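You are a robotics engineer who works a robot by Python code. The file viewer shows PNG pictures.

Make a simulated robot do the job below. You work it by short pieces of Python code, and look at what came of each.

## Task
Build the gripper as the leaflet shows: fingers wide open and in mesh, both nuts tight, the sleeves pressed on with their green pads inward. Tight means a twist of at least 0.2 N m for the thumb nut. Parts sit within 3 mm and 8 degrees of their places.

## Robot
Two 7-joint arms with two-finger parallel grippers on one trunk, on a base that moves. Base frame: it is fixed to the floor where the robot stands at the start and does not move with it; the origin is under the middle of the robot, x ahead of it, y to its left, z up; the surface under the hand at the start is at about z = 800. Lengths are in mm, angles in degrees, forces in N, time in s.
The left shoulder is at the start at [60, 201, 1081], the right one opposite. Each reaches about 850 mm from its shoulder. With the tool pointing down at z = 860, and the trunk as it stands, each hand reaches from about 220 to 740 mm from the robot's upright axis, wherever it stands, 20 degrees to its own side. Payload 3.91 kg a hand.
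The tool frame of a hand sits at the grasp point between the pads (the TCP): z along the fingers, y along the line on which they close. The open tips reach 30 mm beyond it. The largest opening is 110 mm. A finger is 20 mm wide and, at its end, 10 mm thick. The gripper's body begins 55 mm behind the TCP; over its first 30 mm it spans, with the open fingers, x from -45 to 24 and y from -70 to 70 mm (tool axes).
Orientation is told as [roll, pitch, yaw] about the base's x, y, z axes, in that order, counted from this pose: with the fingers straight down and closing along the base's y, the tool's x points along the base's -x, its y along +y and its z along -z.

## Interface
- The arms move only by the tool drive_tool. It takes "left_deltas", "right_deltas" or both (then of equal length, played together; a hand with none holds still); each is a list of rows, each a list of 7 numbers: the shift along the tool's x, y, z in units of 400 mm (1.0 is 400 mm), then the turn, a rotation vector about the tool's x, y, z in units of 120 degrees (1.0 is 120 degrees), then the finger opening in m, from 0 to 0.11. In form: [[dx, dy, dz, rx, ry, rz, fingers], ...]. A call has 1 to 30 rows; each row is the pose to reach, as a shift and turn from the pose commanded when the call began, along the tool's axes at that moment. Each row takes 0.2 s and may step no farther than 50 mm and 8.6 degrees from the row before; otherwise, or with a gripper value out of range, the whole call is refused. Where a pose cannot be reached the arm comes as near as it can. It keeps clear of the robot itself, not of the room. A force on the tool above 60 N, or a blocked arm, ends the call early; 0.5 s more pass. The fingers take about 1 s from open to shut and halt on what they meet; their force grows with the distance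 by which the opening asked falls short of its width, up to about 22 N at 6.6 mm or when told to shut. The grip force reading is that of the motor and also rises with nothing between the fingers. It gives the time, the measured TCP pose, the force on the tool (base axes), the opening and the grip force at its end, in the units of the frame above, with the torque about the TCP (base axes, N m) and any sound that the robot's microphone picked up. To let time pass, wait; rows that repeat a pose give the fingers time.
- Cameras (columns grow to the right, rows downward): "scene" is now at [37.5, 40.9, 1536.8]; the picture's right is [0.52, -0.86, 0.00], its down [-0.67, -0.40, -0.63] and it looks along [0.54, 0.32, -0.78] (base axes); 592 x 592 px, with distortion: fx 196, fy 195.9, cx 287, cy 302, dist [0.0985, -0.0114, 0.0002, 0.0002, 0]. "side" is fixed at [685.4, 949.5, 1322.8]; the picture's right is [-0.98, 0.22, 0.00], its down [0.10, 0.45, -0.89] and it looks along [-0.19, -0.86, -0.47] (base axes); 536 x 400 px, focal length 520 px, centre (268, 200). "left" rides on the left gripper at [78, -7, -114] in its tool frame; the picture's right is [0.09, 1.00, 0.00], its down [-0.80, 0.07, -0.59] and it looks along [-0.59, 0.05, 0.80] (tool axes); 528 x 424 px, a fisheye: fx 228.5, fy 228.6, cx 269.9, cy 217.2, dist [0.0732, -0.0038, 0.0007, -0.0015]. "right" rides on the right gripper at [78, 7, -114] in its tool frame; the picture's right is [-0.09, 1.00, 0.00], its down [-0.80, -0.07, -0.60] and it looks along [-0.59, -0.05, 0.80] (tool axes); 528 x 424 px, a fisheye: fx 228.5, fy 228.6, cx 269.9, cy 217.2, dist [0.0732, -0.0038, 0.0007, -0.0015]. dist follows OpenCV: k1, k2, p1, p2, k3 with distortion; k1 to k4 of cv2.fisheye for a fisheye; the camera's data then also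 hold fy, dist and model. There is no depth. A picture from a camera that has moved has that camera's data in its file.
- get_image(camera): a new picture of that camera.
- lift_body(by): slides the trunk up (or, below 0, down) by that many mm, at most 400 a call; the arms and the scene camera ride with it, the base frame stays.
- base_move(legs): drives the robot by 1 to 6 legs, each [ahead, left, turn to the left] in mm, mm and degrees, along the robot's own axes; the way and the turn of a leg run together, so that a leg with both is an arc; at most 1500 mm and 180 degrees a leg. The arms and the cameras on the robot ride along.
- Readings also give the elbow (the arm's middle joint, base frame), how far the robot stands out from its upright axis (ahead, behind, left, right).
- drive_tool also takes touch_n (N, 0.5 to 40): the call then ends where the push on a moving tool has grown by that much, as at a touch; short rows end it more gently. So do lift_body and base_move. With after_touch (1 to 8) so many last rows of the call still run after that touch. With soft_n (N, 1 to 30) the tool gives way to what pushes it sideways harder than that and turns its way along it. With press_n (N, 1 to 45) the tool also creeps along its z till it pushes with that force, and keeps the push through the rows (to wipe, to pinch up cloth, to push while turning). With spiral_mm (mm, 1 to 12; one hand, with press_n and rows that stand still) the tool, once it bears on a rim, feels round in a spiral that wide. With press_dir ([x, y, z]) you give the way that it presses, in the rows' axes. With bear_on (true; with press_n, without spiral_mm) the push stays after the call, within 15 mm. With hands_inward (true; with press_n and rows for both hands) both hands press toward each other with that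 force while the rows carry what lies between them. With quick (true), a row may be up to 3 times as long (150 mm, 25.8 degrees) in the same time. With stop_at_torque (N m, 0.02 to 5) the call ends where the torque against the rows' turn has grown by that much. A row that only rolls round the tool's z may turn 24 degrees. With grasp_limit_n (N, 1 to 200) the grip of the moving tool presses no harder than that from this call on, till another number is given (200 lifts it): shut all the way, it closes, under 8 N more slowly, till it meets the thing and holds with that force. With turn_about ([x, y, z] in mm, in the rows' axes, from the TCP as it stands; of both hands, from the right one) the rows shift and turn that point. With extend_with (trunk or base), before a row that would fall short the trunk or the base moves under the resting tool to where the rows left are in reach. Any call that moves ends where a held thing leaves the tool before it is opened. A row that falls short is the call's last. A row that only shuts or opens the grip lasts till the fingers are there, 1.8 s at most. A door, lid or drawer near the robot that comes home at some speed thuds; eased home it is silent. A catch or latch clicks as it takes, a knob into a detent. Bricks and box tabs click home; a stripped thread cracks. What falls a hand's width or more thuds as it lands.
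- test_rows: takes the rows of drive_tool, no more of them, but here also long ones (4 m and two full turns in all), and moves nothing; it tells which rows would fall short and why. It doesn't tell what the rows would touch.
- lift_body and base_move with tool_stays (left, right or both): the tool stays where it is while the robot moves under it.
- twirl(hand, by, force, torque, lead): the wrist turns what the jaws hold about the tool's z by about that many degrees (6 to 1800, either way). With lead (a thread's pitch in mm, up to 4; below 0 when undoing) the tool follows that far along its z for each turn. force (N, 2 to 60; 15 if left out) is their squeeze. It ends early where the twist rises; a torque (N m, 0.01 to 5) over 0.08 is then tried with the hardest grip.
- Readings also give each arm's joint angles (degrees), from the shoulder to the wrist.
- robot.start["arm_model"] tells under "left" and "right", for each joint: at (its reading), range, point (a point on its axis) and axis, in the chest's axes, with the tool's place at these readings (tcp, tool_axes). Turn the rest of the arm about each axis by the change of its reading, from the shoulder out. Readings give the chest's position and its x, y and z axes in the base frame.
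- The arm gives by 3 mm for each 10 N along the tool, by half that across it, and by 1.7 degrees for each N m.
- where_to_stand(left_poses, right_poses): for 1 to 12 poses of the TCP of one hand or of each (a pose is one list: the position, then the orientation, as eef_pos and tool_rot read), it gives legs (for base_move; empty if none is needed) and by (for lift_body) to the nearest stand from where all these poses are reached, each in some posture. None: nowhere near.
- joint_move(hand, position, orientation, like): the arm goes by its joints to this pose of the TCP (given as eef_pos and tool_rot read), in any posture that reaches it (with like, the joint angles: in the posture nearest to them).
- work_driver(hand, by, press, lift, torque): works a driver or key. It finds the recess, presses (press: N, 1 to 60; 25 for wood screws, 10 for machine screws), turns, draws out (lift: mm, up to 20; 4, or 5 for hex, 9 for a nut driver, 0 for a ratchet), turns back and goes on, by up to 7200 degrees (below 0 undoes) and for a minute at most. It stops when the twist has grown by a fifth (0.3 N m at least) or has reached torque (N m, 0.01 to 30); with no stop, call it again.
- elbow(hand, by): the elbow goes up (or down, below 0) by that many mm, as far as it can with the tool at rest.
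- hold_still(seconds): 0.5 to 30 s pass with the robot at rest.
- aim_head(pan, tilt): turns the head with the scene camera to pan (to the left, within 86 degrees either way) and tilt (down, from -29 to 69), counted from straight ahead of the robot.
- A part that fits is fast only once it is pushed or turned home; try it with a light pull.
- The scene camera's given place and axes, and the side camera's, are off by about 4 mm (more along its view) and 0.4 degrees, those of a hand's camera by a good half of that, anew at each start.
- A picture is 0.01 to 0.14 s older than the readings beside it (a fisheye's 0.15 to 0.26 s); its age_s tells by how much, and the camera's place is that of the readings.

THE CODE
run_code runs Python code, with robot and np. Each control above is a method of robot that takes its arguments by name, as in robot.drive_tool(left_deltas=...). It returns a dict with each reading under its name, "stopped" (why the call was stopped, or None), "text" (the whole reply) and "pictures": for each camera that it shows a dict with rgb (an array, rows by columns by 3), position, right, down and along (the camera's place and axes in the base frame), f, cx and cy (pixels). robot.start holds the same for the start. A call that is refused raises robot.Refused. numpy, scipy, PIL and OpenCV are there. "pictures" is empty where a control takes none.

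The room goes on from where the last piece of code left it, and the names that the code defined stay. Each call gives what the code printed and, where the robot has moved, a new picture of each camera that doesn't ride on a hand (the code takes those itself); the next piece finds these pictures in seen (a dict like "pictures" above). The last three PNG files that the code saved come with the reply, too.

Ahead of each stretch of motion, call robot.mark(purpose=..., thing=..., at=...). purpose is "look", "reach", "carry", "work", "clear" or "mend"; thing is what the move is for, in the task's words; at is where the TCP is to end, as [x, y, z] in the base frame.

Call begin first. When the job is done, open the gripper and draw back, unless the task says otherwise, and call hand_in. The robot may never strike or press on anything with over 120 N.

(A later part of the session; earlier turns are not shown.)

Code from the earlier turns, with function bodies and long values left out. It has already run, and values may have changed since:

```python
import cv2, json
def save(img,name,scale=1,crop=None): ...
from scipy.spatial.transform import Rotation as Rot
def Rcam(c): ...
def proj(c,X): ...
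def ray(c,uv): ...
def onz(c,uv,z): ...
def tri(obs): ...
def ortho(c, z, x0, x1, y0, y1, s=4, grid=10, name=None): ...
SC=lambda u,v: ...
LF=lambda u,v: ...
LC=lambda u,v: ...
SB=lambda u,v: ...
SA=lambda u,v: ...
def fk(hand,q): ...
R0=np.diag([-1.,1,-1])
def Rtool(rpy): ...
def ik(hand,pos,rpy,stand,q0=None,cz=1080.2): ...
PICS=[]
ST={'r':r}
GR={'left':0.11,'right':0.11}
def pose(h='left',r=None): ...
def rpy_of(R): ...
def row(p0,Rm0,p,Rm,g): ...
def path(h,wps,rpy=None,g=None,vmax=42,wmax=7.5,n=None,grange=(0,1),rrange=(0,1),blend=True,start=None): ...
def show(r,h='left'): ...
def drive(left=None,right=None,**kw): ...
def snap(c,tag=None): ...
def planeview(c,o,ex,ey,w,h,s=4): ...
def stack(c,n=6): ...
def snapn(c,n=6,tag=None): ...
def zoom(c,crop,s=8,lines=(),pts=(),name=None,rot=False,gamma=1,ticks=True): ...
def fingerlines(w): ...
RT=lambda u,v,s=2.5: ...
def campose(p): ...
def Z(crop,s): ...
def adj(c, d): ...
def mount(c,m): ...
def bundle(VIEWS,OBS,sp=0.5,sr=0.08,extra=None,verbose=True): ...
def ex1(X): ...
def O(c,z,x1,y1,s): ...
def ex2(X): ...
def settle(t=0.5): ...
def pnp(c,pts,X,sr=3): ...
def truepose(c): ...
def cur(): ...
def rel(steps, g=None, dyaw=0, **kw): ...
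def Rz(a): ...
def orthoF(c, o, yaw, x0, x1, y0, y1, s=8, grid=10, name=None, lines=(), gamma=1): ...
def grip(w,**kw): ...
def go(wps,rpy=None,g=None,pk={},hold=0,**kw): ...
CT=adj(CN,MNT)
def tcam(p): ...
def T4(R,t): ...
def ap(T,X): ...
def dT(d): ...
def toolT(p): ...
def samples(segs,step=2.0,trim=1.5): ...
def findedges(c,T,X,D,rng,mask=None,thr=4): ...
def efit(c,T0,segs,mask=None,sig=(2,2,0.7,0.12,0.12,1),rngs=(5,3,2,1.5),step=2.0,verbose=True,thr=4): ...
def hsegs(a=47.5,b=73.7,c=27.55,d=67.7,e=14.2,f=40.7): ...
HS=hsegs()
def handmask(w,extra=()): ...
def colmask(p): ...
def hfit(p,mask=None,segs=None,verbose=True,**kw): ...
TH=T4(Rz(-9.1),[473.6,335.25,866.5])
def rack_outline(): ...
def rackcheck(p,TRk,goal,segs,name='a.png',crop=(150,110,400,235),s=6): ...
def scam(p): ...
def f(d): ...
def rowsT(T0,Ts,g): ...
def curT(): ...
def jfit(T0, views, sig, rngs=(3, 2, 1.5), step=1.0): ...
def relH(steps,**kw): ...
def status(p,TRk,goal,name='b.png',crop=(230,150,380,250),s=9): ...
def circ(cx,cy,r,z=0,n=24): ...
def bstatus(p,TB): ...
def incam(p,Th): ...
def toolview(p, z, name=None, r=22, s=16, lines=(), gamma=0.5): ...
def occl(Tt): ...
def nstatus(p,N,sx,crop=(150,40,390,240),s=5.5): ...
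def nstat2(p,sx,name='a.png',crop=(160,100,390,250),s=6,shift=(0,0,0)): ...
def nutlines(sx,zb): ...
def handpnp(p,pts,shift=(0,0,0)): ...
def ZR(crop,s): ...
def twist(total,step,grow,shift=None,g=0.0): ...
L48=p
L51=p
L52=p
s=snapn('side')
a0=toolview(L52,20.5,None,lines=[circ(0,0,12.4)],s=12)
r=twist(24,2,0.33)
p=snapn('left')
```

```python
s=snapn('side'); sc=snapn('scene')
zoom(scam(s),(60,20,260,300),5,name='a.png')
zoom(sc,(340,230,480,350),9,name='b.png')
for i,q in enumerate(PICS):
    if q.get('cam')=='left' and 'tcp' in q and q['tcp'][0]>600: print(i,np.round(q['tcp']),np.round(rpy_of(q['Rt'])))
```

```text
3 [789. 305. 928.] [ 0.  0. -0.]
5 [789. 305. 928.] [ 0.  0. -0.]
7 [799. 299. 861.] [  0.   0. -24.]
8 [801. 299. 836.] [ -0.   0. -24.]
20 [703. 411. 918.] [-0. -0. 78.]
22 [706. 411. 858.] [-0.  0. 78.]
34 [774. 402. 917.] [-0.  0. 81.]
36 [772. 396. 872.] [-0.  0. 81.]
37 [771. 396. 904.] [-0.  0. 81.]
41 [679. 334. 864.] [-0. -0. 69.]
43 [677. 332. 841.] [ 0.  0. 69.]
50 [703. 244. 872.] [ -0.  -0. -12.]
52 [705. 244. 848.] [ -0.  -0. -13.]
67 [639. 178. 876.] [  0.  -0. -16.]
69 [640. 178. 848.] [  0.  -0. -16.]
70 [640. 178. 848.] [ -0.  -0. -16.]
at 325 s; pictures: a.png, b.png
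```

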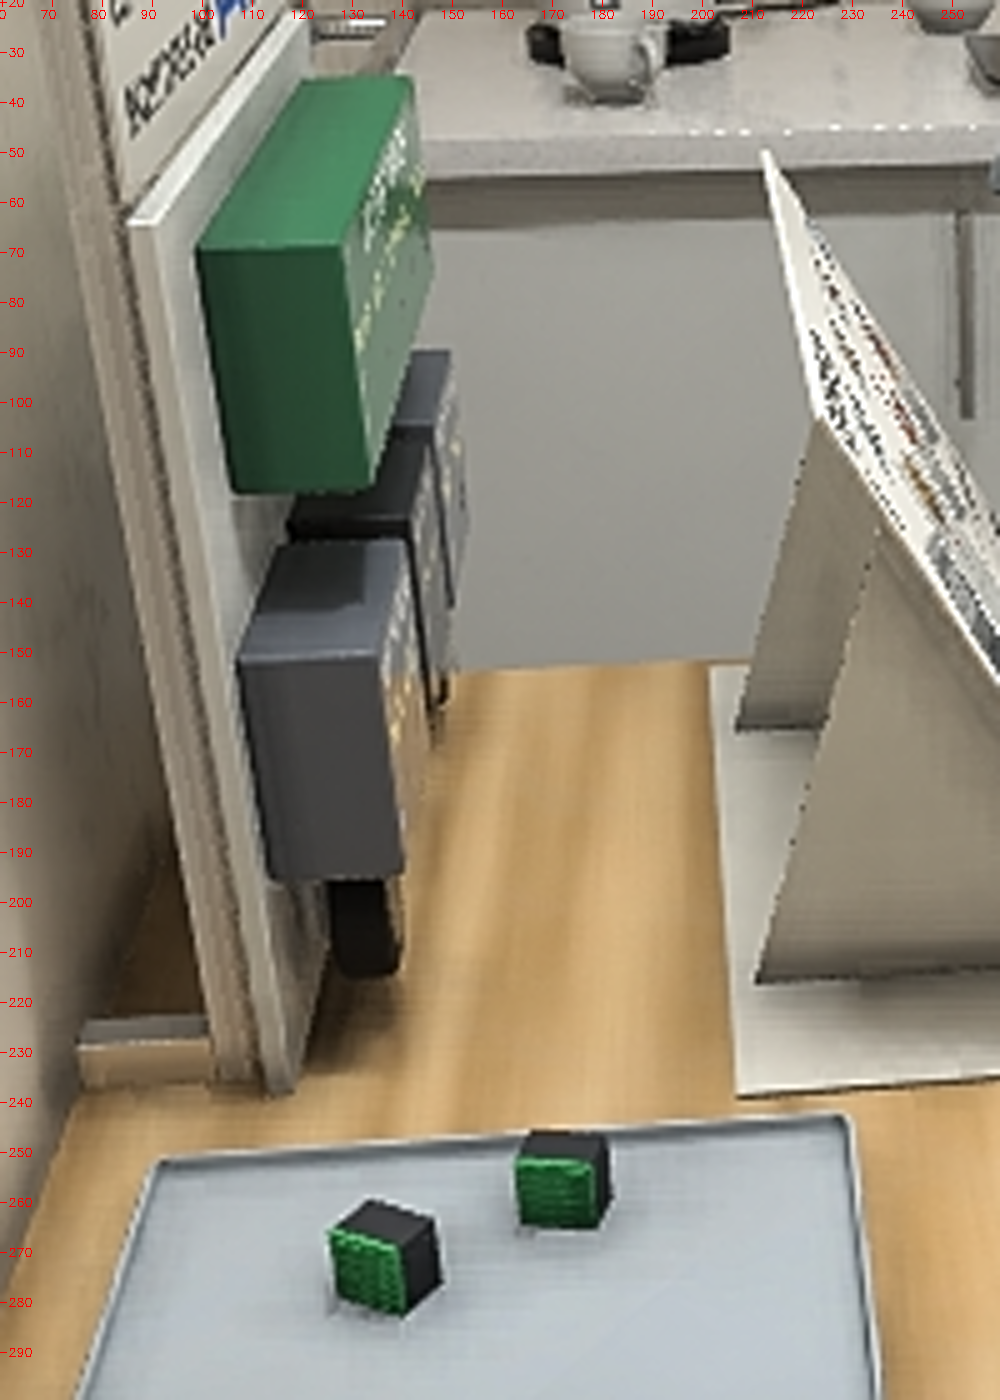

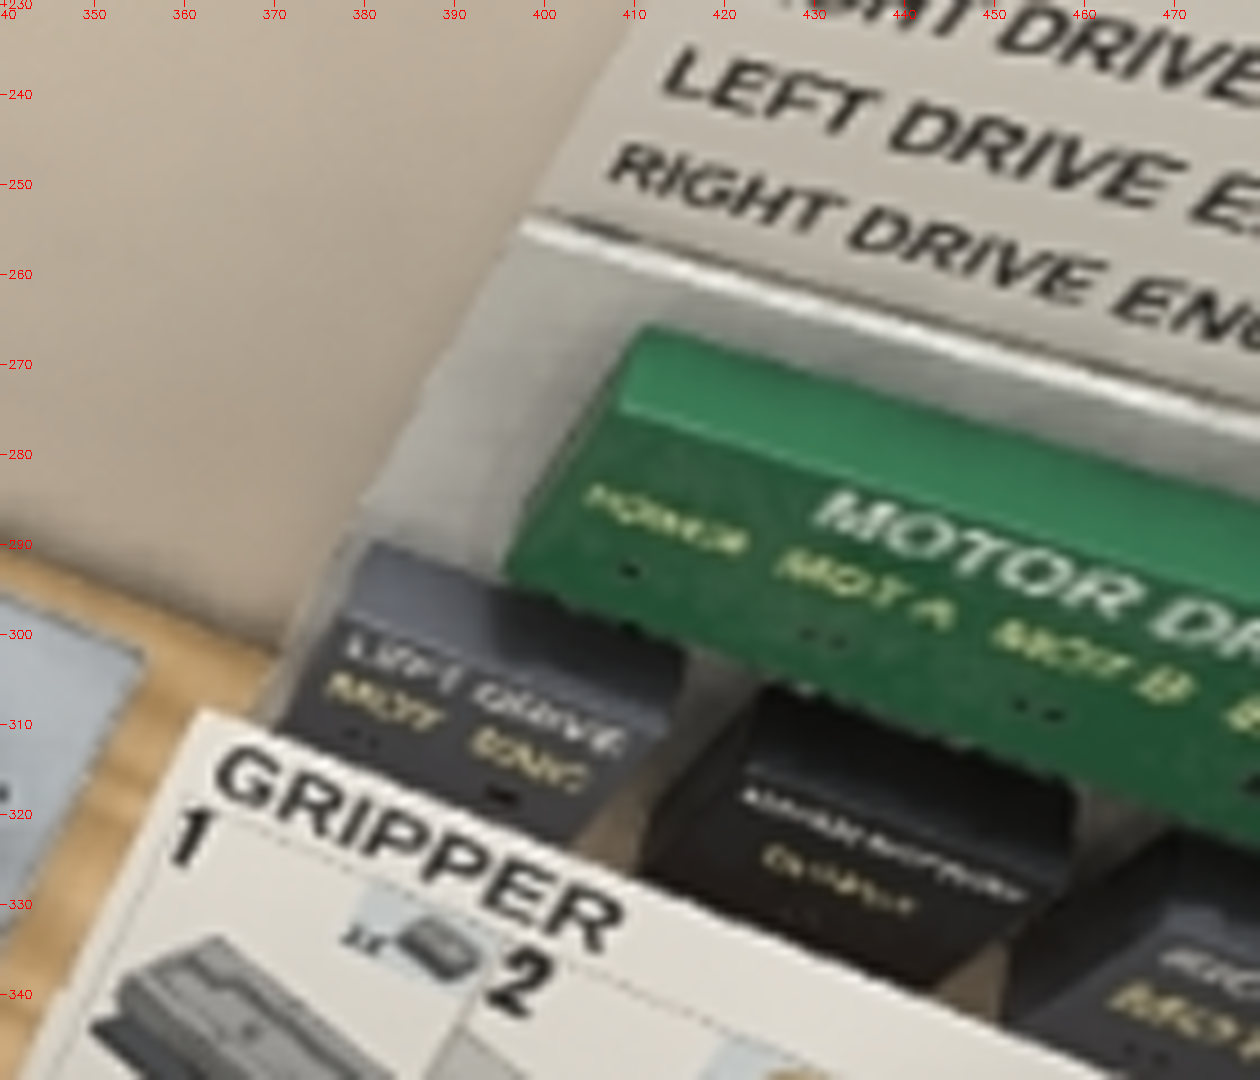

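```python
S_=scam(s)
for nm,a,b in [('green top front left',(127.7,68.7),(408.3,275)),('green top back left',(99,68.7),(411,265.7)),('green bottom front left',(133.6,117.5),(395.5,292.8)),('grey top front left',(135,150.3),(377,297.5)),('grey top back left',(107.3,151.2),(380.7,289.3)),('board top left',(90,64.3),(397.3,255)),('leaflet top left',(223,102),(361.7,308.2))]:
    X,e=tri([(S_,a),(sc,b)]); print(nm,np.round(X),e)
for uv in [(113,239),(118,238),(207,239),(211,216)]: print(uv,np.round(onz(S_,uv,800)))
# leaflet's pictures again
zoom(sc,(322,300,540,480),6,name='a.png',ticks=False)
```

```text
green top front left [ 728.   31. 1106.] [array([0.4 , 0.47]), array([ 0.21, -0.29])]
green top back left [ 775.   29. 1108.] [array([0.59, 0.71]), array([ 0.29, -0.43])]
green bottom front left [ 729.   32. 1021.] [array([0.02, 0.02]), array([ 0.01, -0.01])]
grey top front left [731.  75. 974.] [array([0.74, 0.67]), array([ 0.3 , -0.38])]
grey top back left [778.  71. 975.] [array([0.76, 0.71]), array([ 0.29, -0.39])]
board top left [ 783.   78. 1127.] [array([0.33, 0.41]), array([ 0.15, -0.23])]
leaflet top left [ 578.  120. 1063.] [array([0.93, 0.81]), array([ 0.44, -0.53])]
(113, 239) [793.  72. 800.]
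(118, 238) [784.  71. 800.]
(207, 239) [620. 111. 800.]
(211, 216) [602.  24. 800.]
at 325 s; pictures: a.png
```

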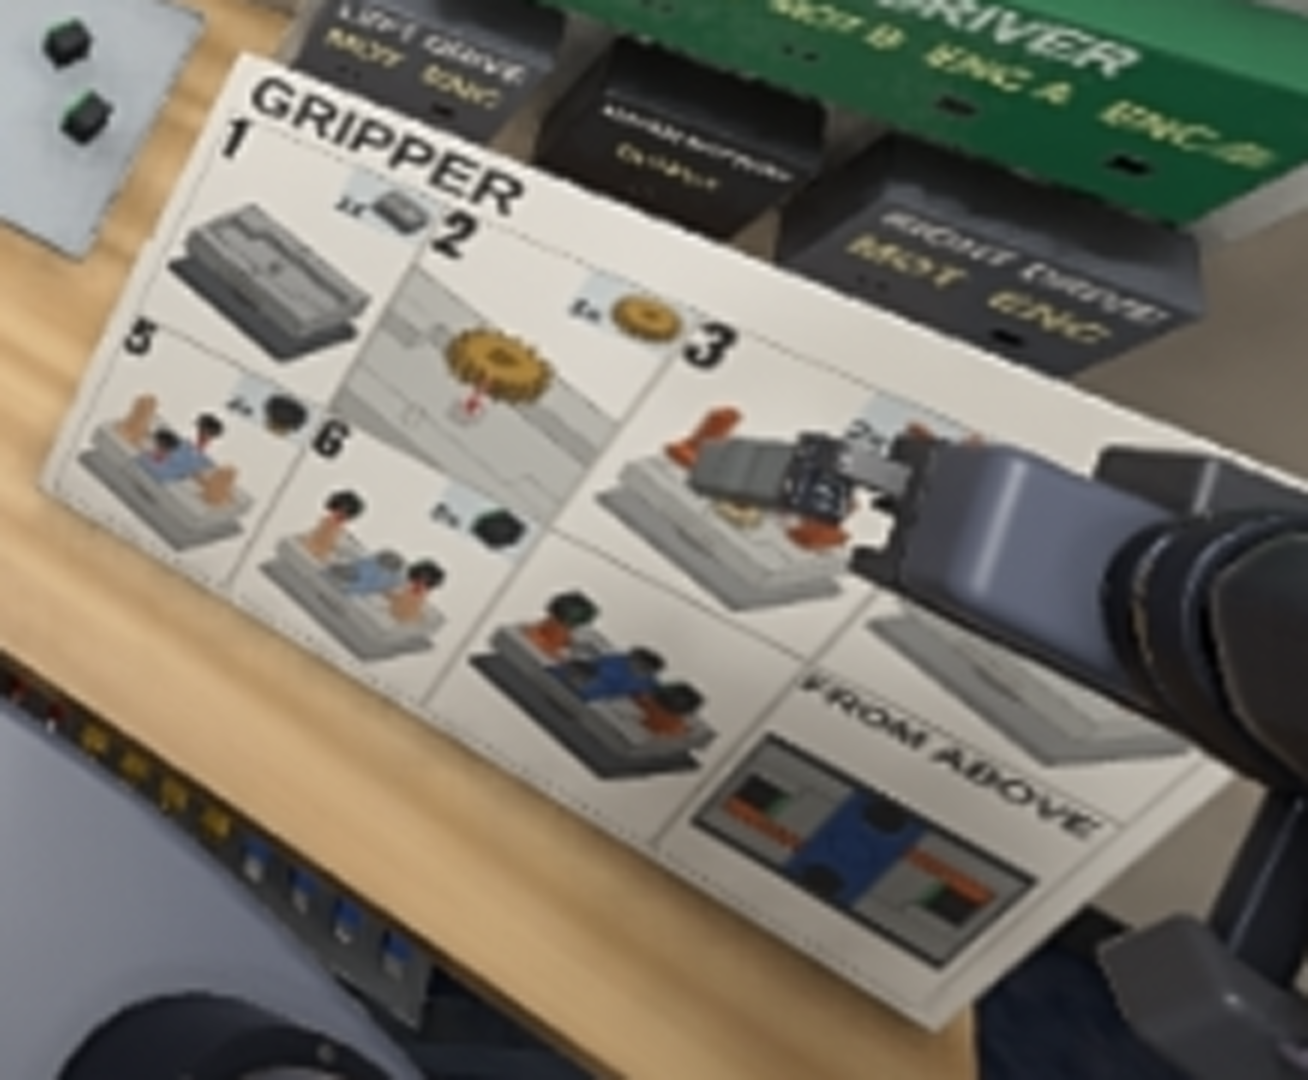

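```python
robot.mark(purpose='clear',thing='second thumb nut',at=[440,339,962])
drive([[0,0,0,0,0,0,0.04]])
robot.mark(purpose='reach',thing='first sleeve',at=[685.9,176.3,840])
go([[437,340,968],[560,310,972],[685.9,178,915],[685.9,176.3,872]],[0,0,-20],0.04,pk=dict(vmax=42,rrange=(0.1,0.85)))
settle(0.5)
p=snapn('left'); L54=p
save(p['rgb'],'b.png',2)
toolview(p,toolT(p)[2,3]-828,'a.png',r=30,s=14,gamma=0.6)
s=snapn('side'); zoom(scam(s),(270,200,380,300),10,nutlines(-1,5)+nutlines(1,5),name='c.png',ticks=False,gamma=0.7)
```

```text
t 325.5 stopped None pos [435.3, 339.8, 919.2] rot [0.1, 0.3, -58.0] F [0.0, -0.3, 0.0] T [0.0, 0.01, 0.0] w 40.6 gf 0.0 q [0.6, 16.2, -5.3, 135.2, -37.1, 32.1, -26.8]
   | left joints allow a turn about the tool's z of: [160.0, -300.0]
t 328.4 stopped None pos [687.7, 176.1, 874.2] rot [-0.1, 0.0, -19.9] F [0.3, -0.3, -0.5] T [-0.02, -0.01, 0.02] w 40.6 gf 0.0 q [-13.7, 58.7, -4.8, 75.0, -19.8, 52.0, 8.6]
   | left joints allow a turn about the tool's z of: [200.0, -210.0]
   tcp [687.58 176.32 873.77] [-1.000e-02 -1.000e-02 -1.993e+01] target [685.9 176.3 872. ] [0, 0, -20] rows 12
t 328.9 stopped None pos [687.7, 176.2, 874.5] rot [-0.1, 0.0, -19.9] F [0.3, 0.0, 0.2] T [0.03, -0.01, 0.01] w 40.6 gf 0.2 q [-13.7, 58.7, -4.8, 75.1, -19.8, 51.9, 8.6]
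   cam-tcp [687.56 176.43 874.09] [-1.000e-02 -3.000e-02 -1.994e+01]
at 329 s; pictures: scene, side, b.png, a.png, c.png
```

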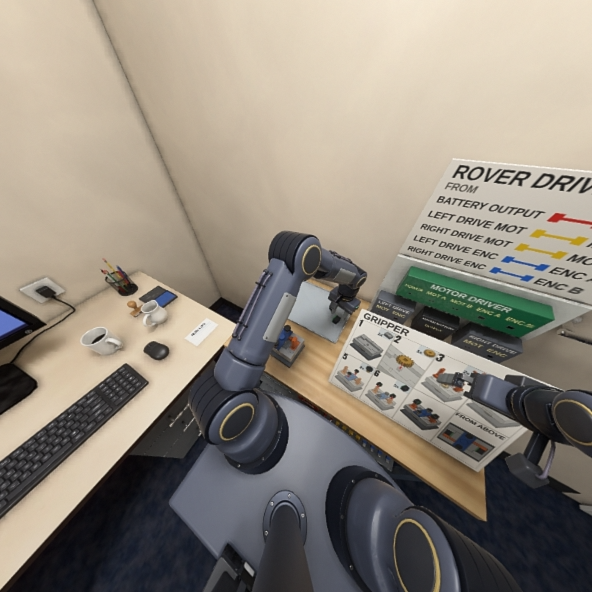

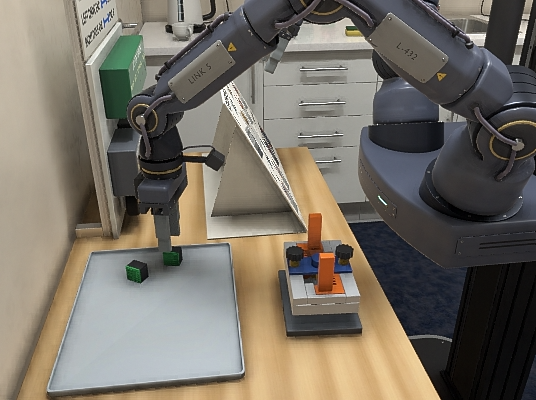

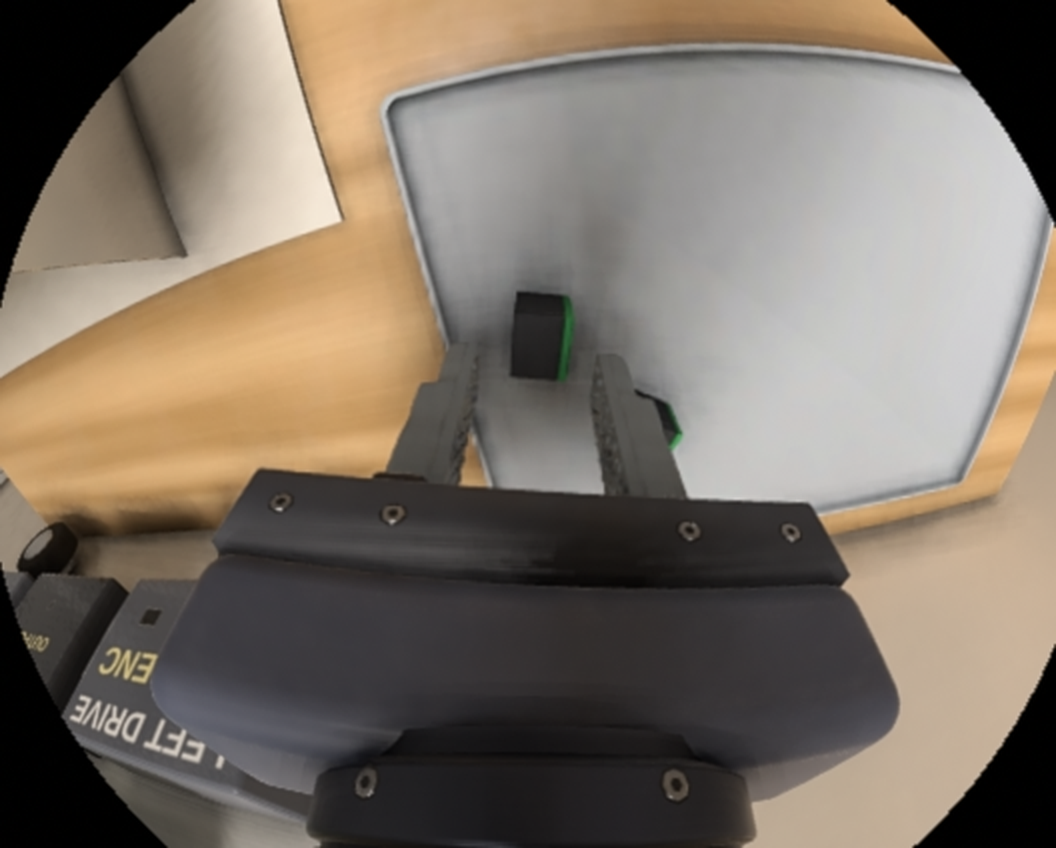

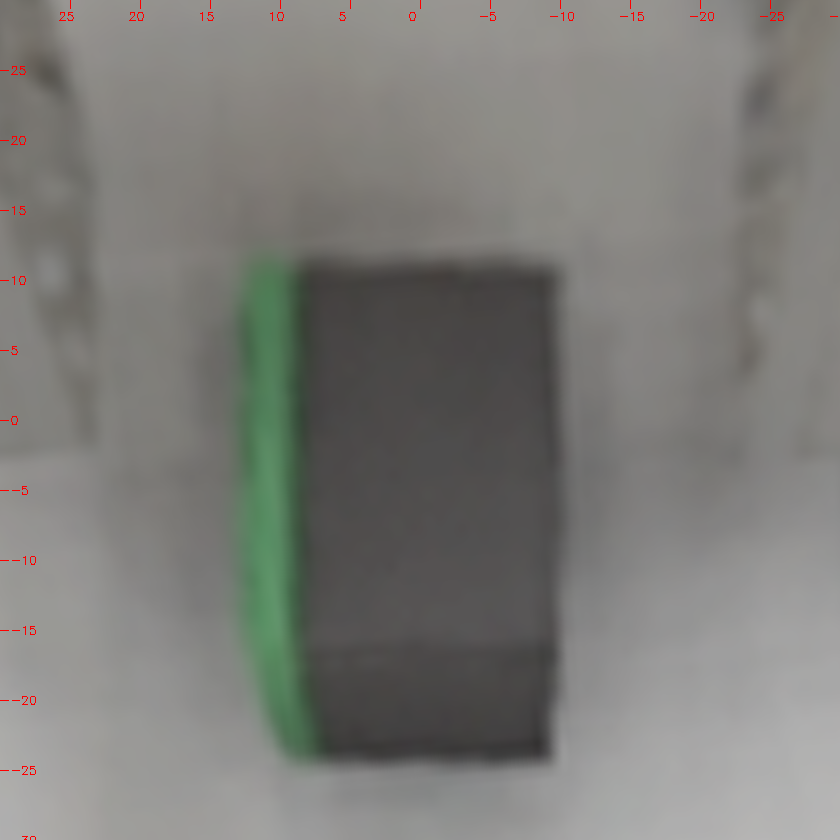

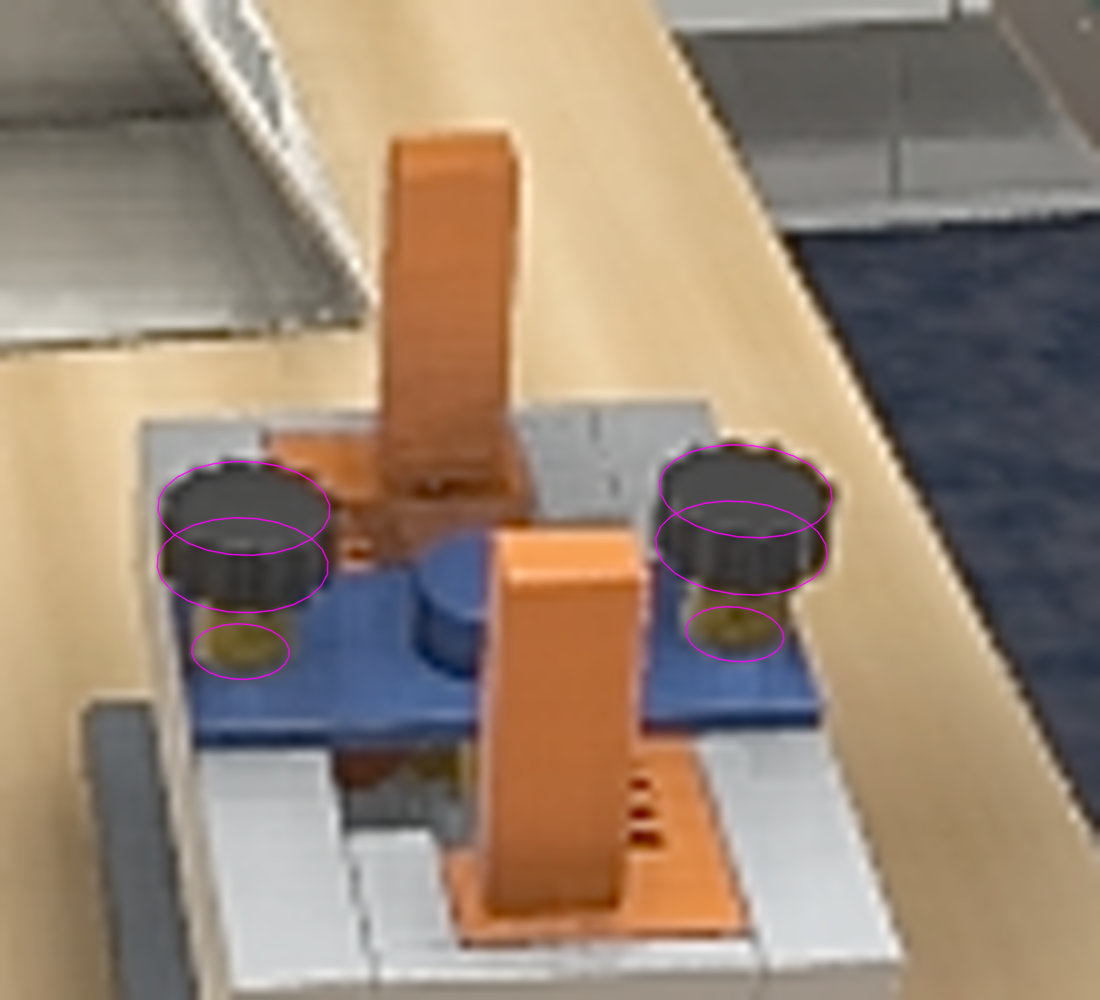

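```python
p0,Rm=cur(); d=Rm@np.array([2.1,1.2,0]); dz=841.5-p0[2]
rel([[d[0]*0.4,d[1]*0.4,dz*0.2],[d[0]*0.9,d[1]*0.9,dz*0.55],[d[0],d[1],dz*0.87],[d[0],d[1],dz]],g=0.036)
grip(0.0)
settle(0.5)
p=snapn('left'); L55=p; print(toolT(p)[:3,3])
save(p['rgb'],'b.png',2)
toolview(p,toolT(p)[2,3]-828,'a.png',r=30,s=14,gamma=0.5)
```

```text
t 330.0 stopped None pos [683.9, 176.8, 840.8] rot [-0.1, 0.1, -19.9] F [-0.3, 0.1, -0.2] T [0.0, 0.01, -0.01] w 36.3 gf 0.1 q [-12.8, 62.1, -5.3, 75.2, -20.2, 48.2, 8.8]
   | left joints allow a turn about the tool's z of: [200.0, -210.0]
t 330.8 stopped None pos [685.3, 175.3, 840.7] rot [-0.3, -0.2, -20.0] F [-0.6, 1.1, 0.8] T [0.01, 0.0, -0.01] w 21.5 gf 22.2 q [-12.6, 61.8, -5.2, 75.7, -20.2, 47.7, 8.7]
   | left joints allow a turn about the tool's z of: [200.0, -210.0]
t 331.3 stopped None pos [685.3, 175.3, 840.7] rot [-0.5, -0.2, -19.9] F [0.2, 1.0, 1.7] T [0.0, 0.01, -0.01] w 21.5 gf 22.1 q [-12.6, 61.8, -5.2, 75.7, -20.2, 47.7, 8.7]
   cam-tcp [684.77 176.49 841.24] [ -0.41  -0.22 -19.98]
[684.77285036 176.4923185  841.24449445]
at 331 s; pictures: scene, side, b.png, a.png
```

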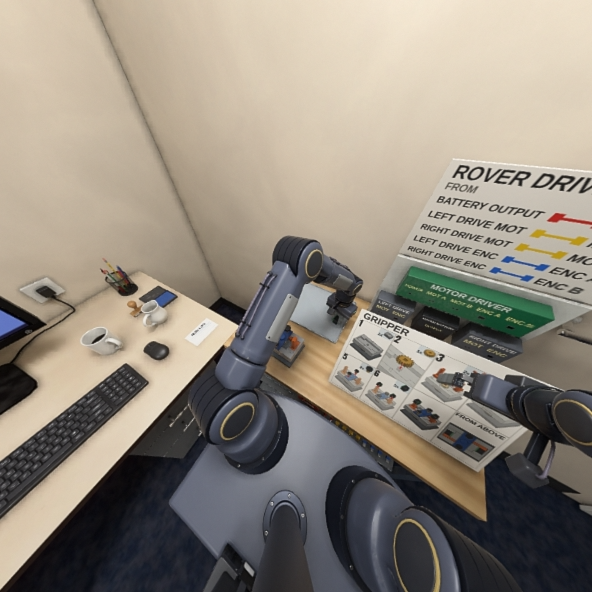

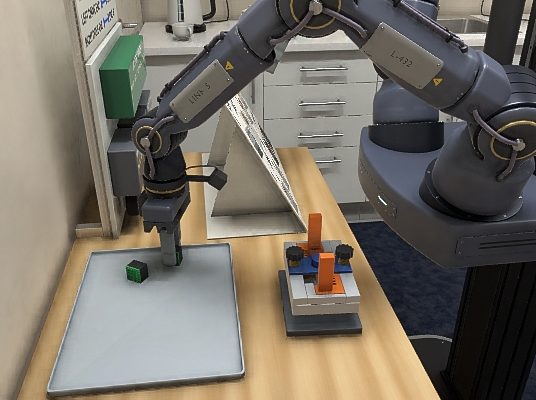

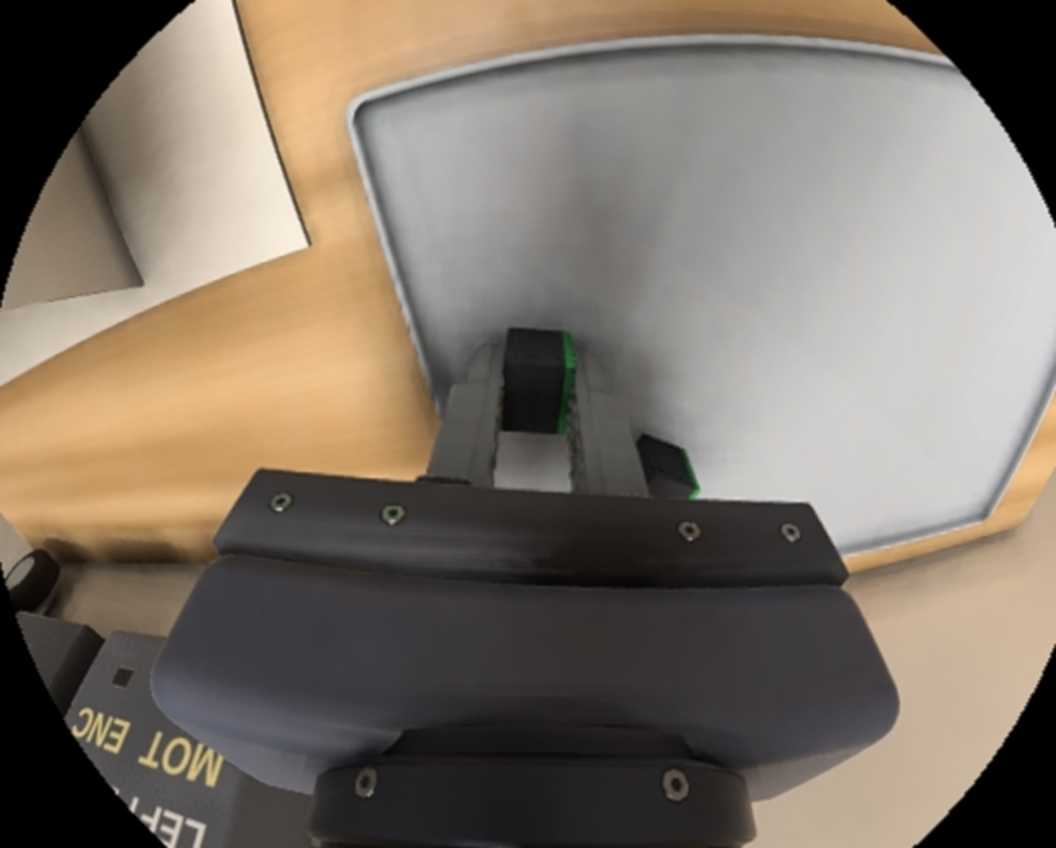

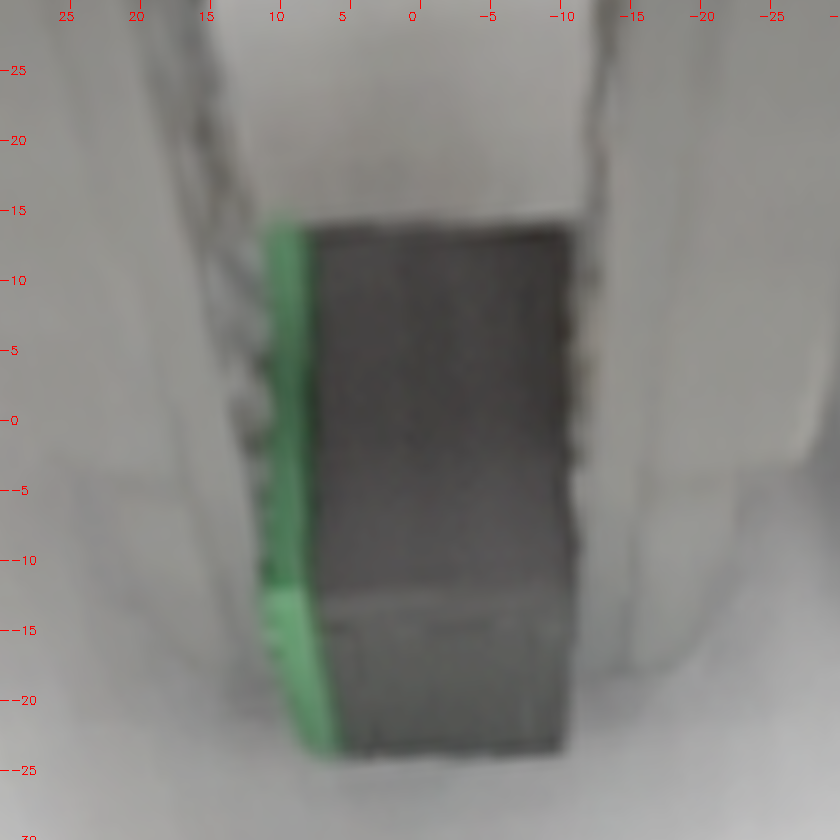

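```python
SB=np.array([-0.4,-1.6,39.0])
tg=ap(TH,[-0.4,-54.7,0]); print(tg)
robot.mark(purpose='carry',thing='first sleeve',at=[tg[0],tg[1],945])
wps=[[684,180,905],[565,268,990],[tg[0]+8,tg[1]-1,988],[tg[0],tg[1],975]]
rows=path('left',wps,[0,0,-9.1],0.0,start=cur(),vmax=40)
t=robot.test_rows(left_deltas=rows)['text']; print(t)
if 'every row' in t:
    drive(rows); settle(0.5)
    p=snapn('left'); L56=p; print(toolT(p)[:3,3])
    save(p['rgb'],'b.png',2)
    zoom(tcam(p),(200,90,340,230),8,name='a.png',rot=True,ticks=False,gamma=0.6)
```

```text
[464.5537882 281.301728  866.5      ]
every row is in reach
t 334.6 stopped None pos [465.5, 283.5, 975.8] rot [0.2, 0.2, -9.4] F [0.7, 0.1, -0.5] T [-0.02, -0.02, 0.0] w 21.5 gf 21.9 q [-19.6, 14.6, -10.7, 126.5, -24.6, 45.3, 22.7]
   | left joints allow a turn about the tool's z of: [210.0, -240.0]
t 335.1 stopped None pos [465.7, 283.4, 975.7] rot [0.1, 0.2, -9.4] F [-0.2, 0.0, -0.6] T [0.01, -0.01, -0.01] w 21.5 gf 21.9 q [-19.6, 14.6, -10.7, 126.5, -24.6, 45.3, 22.7]
   cam-tcp [465.86 282.73 975.54] [ 0.18  0.19 -9.4 ]
[465.85535265 282.72531517 975.54189794]
at 335 s; pictures: scene, side, b.png, a.png
```

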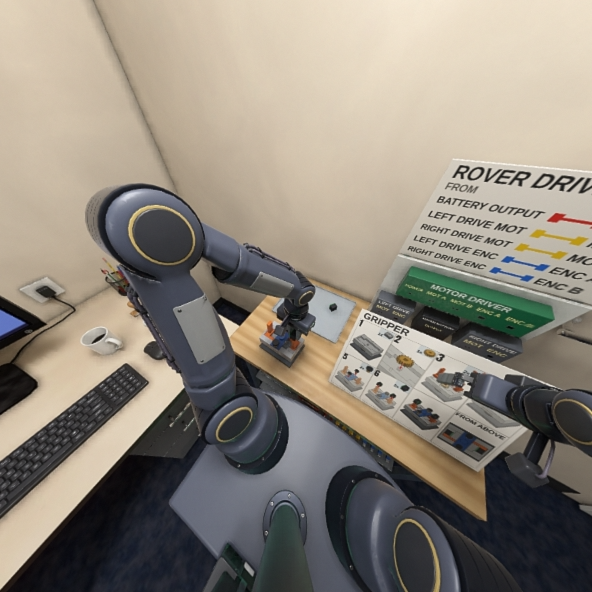

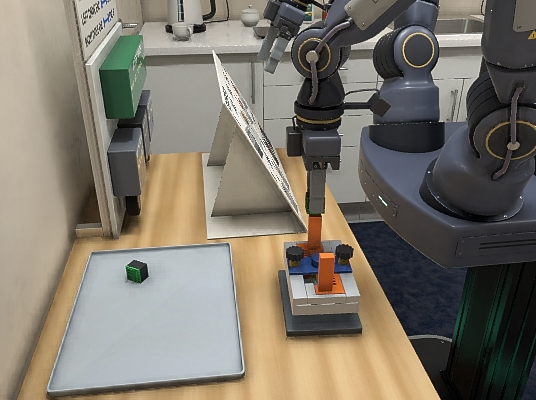

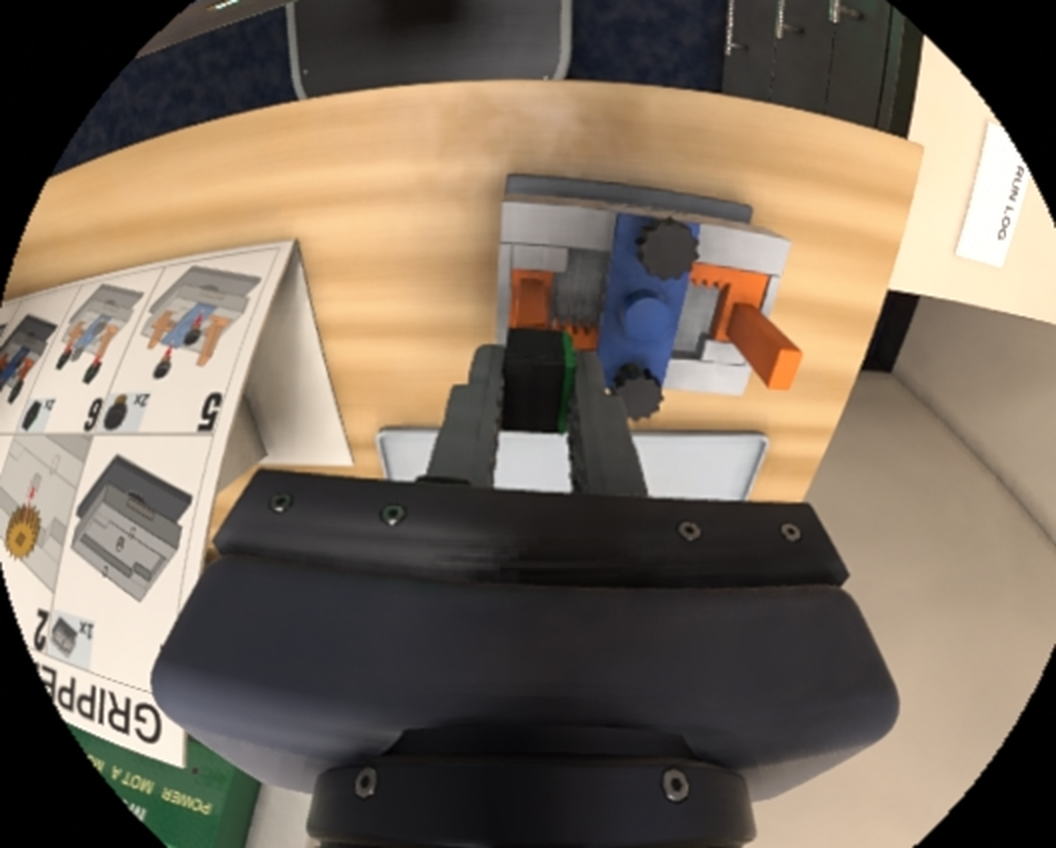

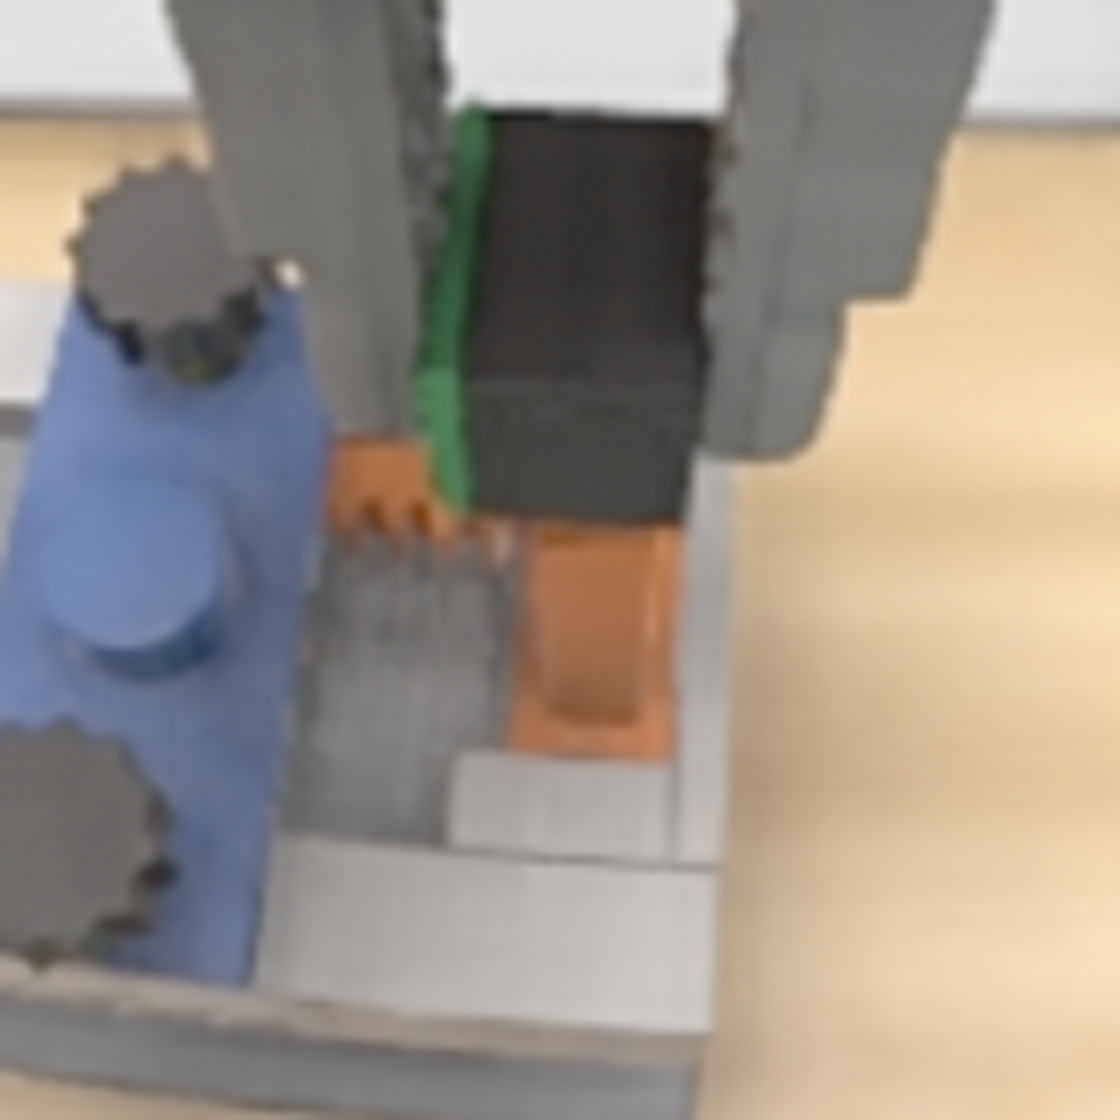

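```python
def box(cx,cy,a,b,z0,z1):
    c=np.array([[cx+a,cy+b],[cx+a,cy-b],[cx-a,cy-b],[cx-a,cy+b],[cx+a,cy+b]])
    L=[np.c_[c,np.full(5,z1)],np.c_[c,np.full(5,z0)]]
    return L+[np.array([[x,y,z0],[x,y,z1]]) for x,y in c[:4]]
def slmask(SBv):
    m=np.zeros((424,528),np.uint8); X=np.concatenate(box(SBv[0],0,15,13,SBv[2]-27.5,SBv[2]+0.5))
    cv2.fillConvexPoly(m,cv2.convexHull(np.round(proj(CT,X)).astype(np.int32)),1); return cv2.dilate(m,np.ones((3,3),np.uint8))>0
ThL56=hfit(L56,occl(toolT(L56))|slmask(SB),segs=HS[:4]+HS[8:12],sig=(2,2,1.0,0.2,0.2,1))
q=ap(np.linalg.inv(ThL56),SB); print('sleeve bottom in H',np.round(q,2), np.round(Rot.from_matrix((np.linalg.inv(ThL56)[:3,:3])@R0.T).as_euler('xyz',degrees=True),2))
PO=box(0,-56.3,10,6,-2,58.3)+box(0,56.3,10,6,-2,58.3)
zoom(tcam(L56),(235,90,410,220),8,[ap(ThL56,l) for l in PO+HS[:4]]+box(SB[0],SB[1],13.3,9.3,SB[2]-26.5,SB[2])[:2],name='a.png',rot=True,ticks=False,gamma=0.7)
import io,contextlib
ThL51=nstat2(L51,-1,name=None,shift=(3.3,0,0)); ThL48=nstat2(L48,-1,name=None,shift=(3.3,0,0))
zoom(tcam(L51),(130,90,400,200),5.5,[ap(ThL51,l) for l in PO],name='b.png',rot=True,ticks=False,gamma=0.8)
s=snapn('side'); S56=s; Tt=TH@np.linalg.inv(ThL56)
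zoom(scam(s),(290,185,345,260),14,[ap(TH,l) for l in PO[:1]+PO[2:6]]+[ap(Tt,l) for l in box(SB[0],SB[1]+1.5,13.3,10.8,SB[2]-26.5,SB[2])],name='c.png',ticks=False,gamma=0.7)
```

```text
efit d [-0.22  0.55 -0.87 -0.01  0.31  0.36] n 117 mad 0.17 per seg [(22, 0.13), (16, -0.11), (46, 0.03), (20, 0.04), None, (1, -0.74), (6, 0.02), (6, -0.12)]
  housing in base [473.47 335.83 865.63] [-0.01  0.31 -8.74]
sleeve bottom in H [  0.41 -55.14  70.9 ] [ 0.19 -0.12 -0.65]
efit d [-0.09  0.74 -0.26 -0.05 -0.12  0.24] n 115 mad 0.19 per seg [(49, -0.02), (15, 0.05), (21, 0.09), (16, -0.0), (1, -0.81), (1, -0.66), (6, -0.24), (6, -0.23)]
tcp in H [-36.11   0.14  52.55] stud top in tool [-1.5   0.29 40.24] true tcp [438.  341.1 919.1]
efit d [-0.13  0.18 -0.2  -0.15 -0.01  0.25] n 131 mad 0.13 per seg [(48, -0.03), (17, 0.17), (31, -0.0), (21, -0.0), (1, -1.5), (1, -0.69), (6, -0.12), (6, -0.73)]
tcp in H [-38.34  -0.75  57.19] stud top in tool [ 1.32 -0.21 44.89] true tcp [435.6 340.6 923.7]
at 335 s; pictures: a.png, b.png, c.png
```

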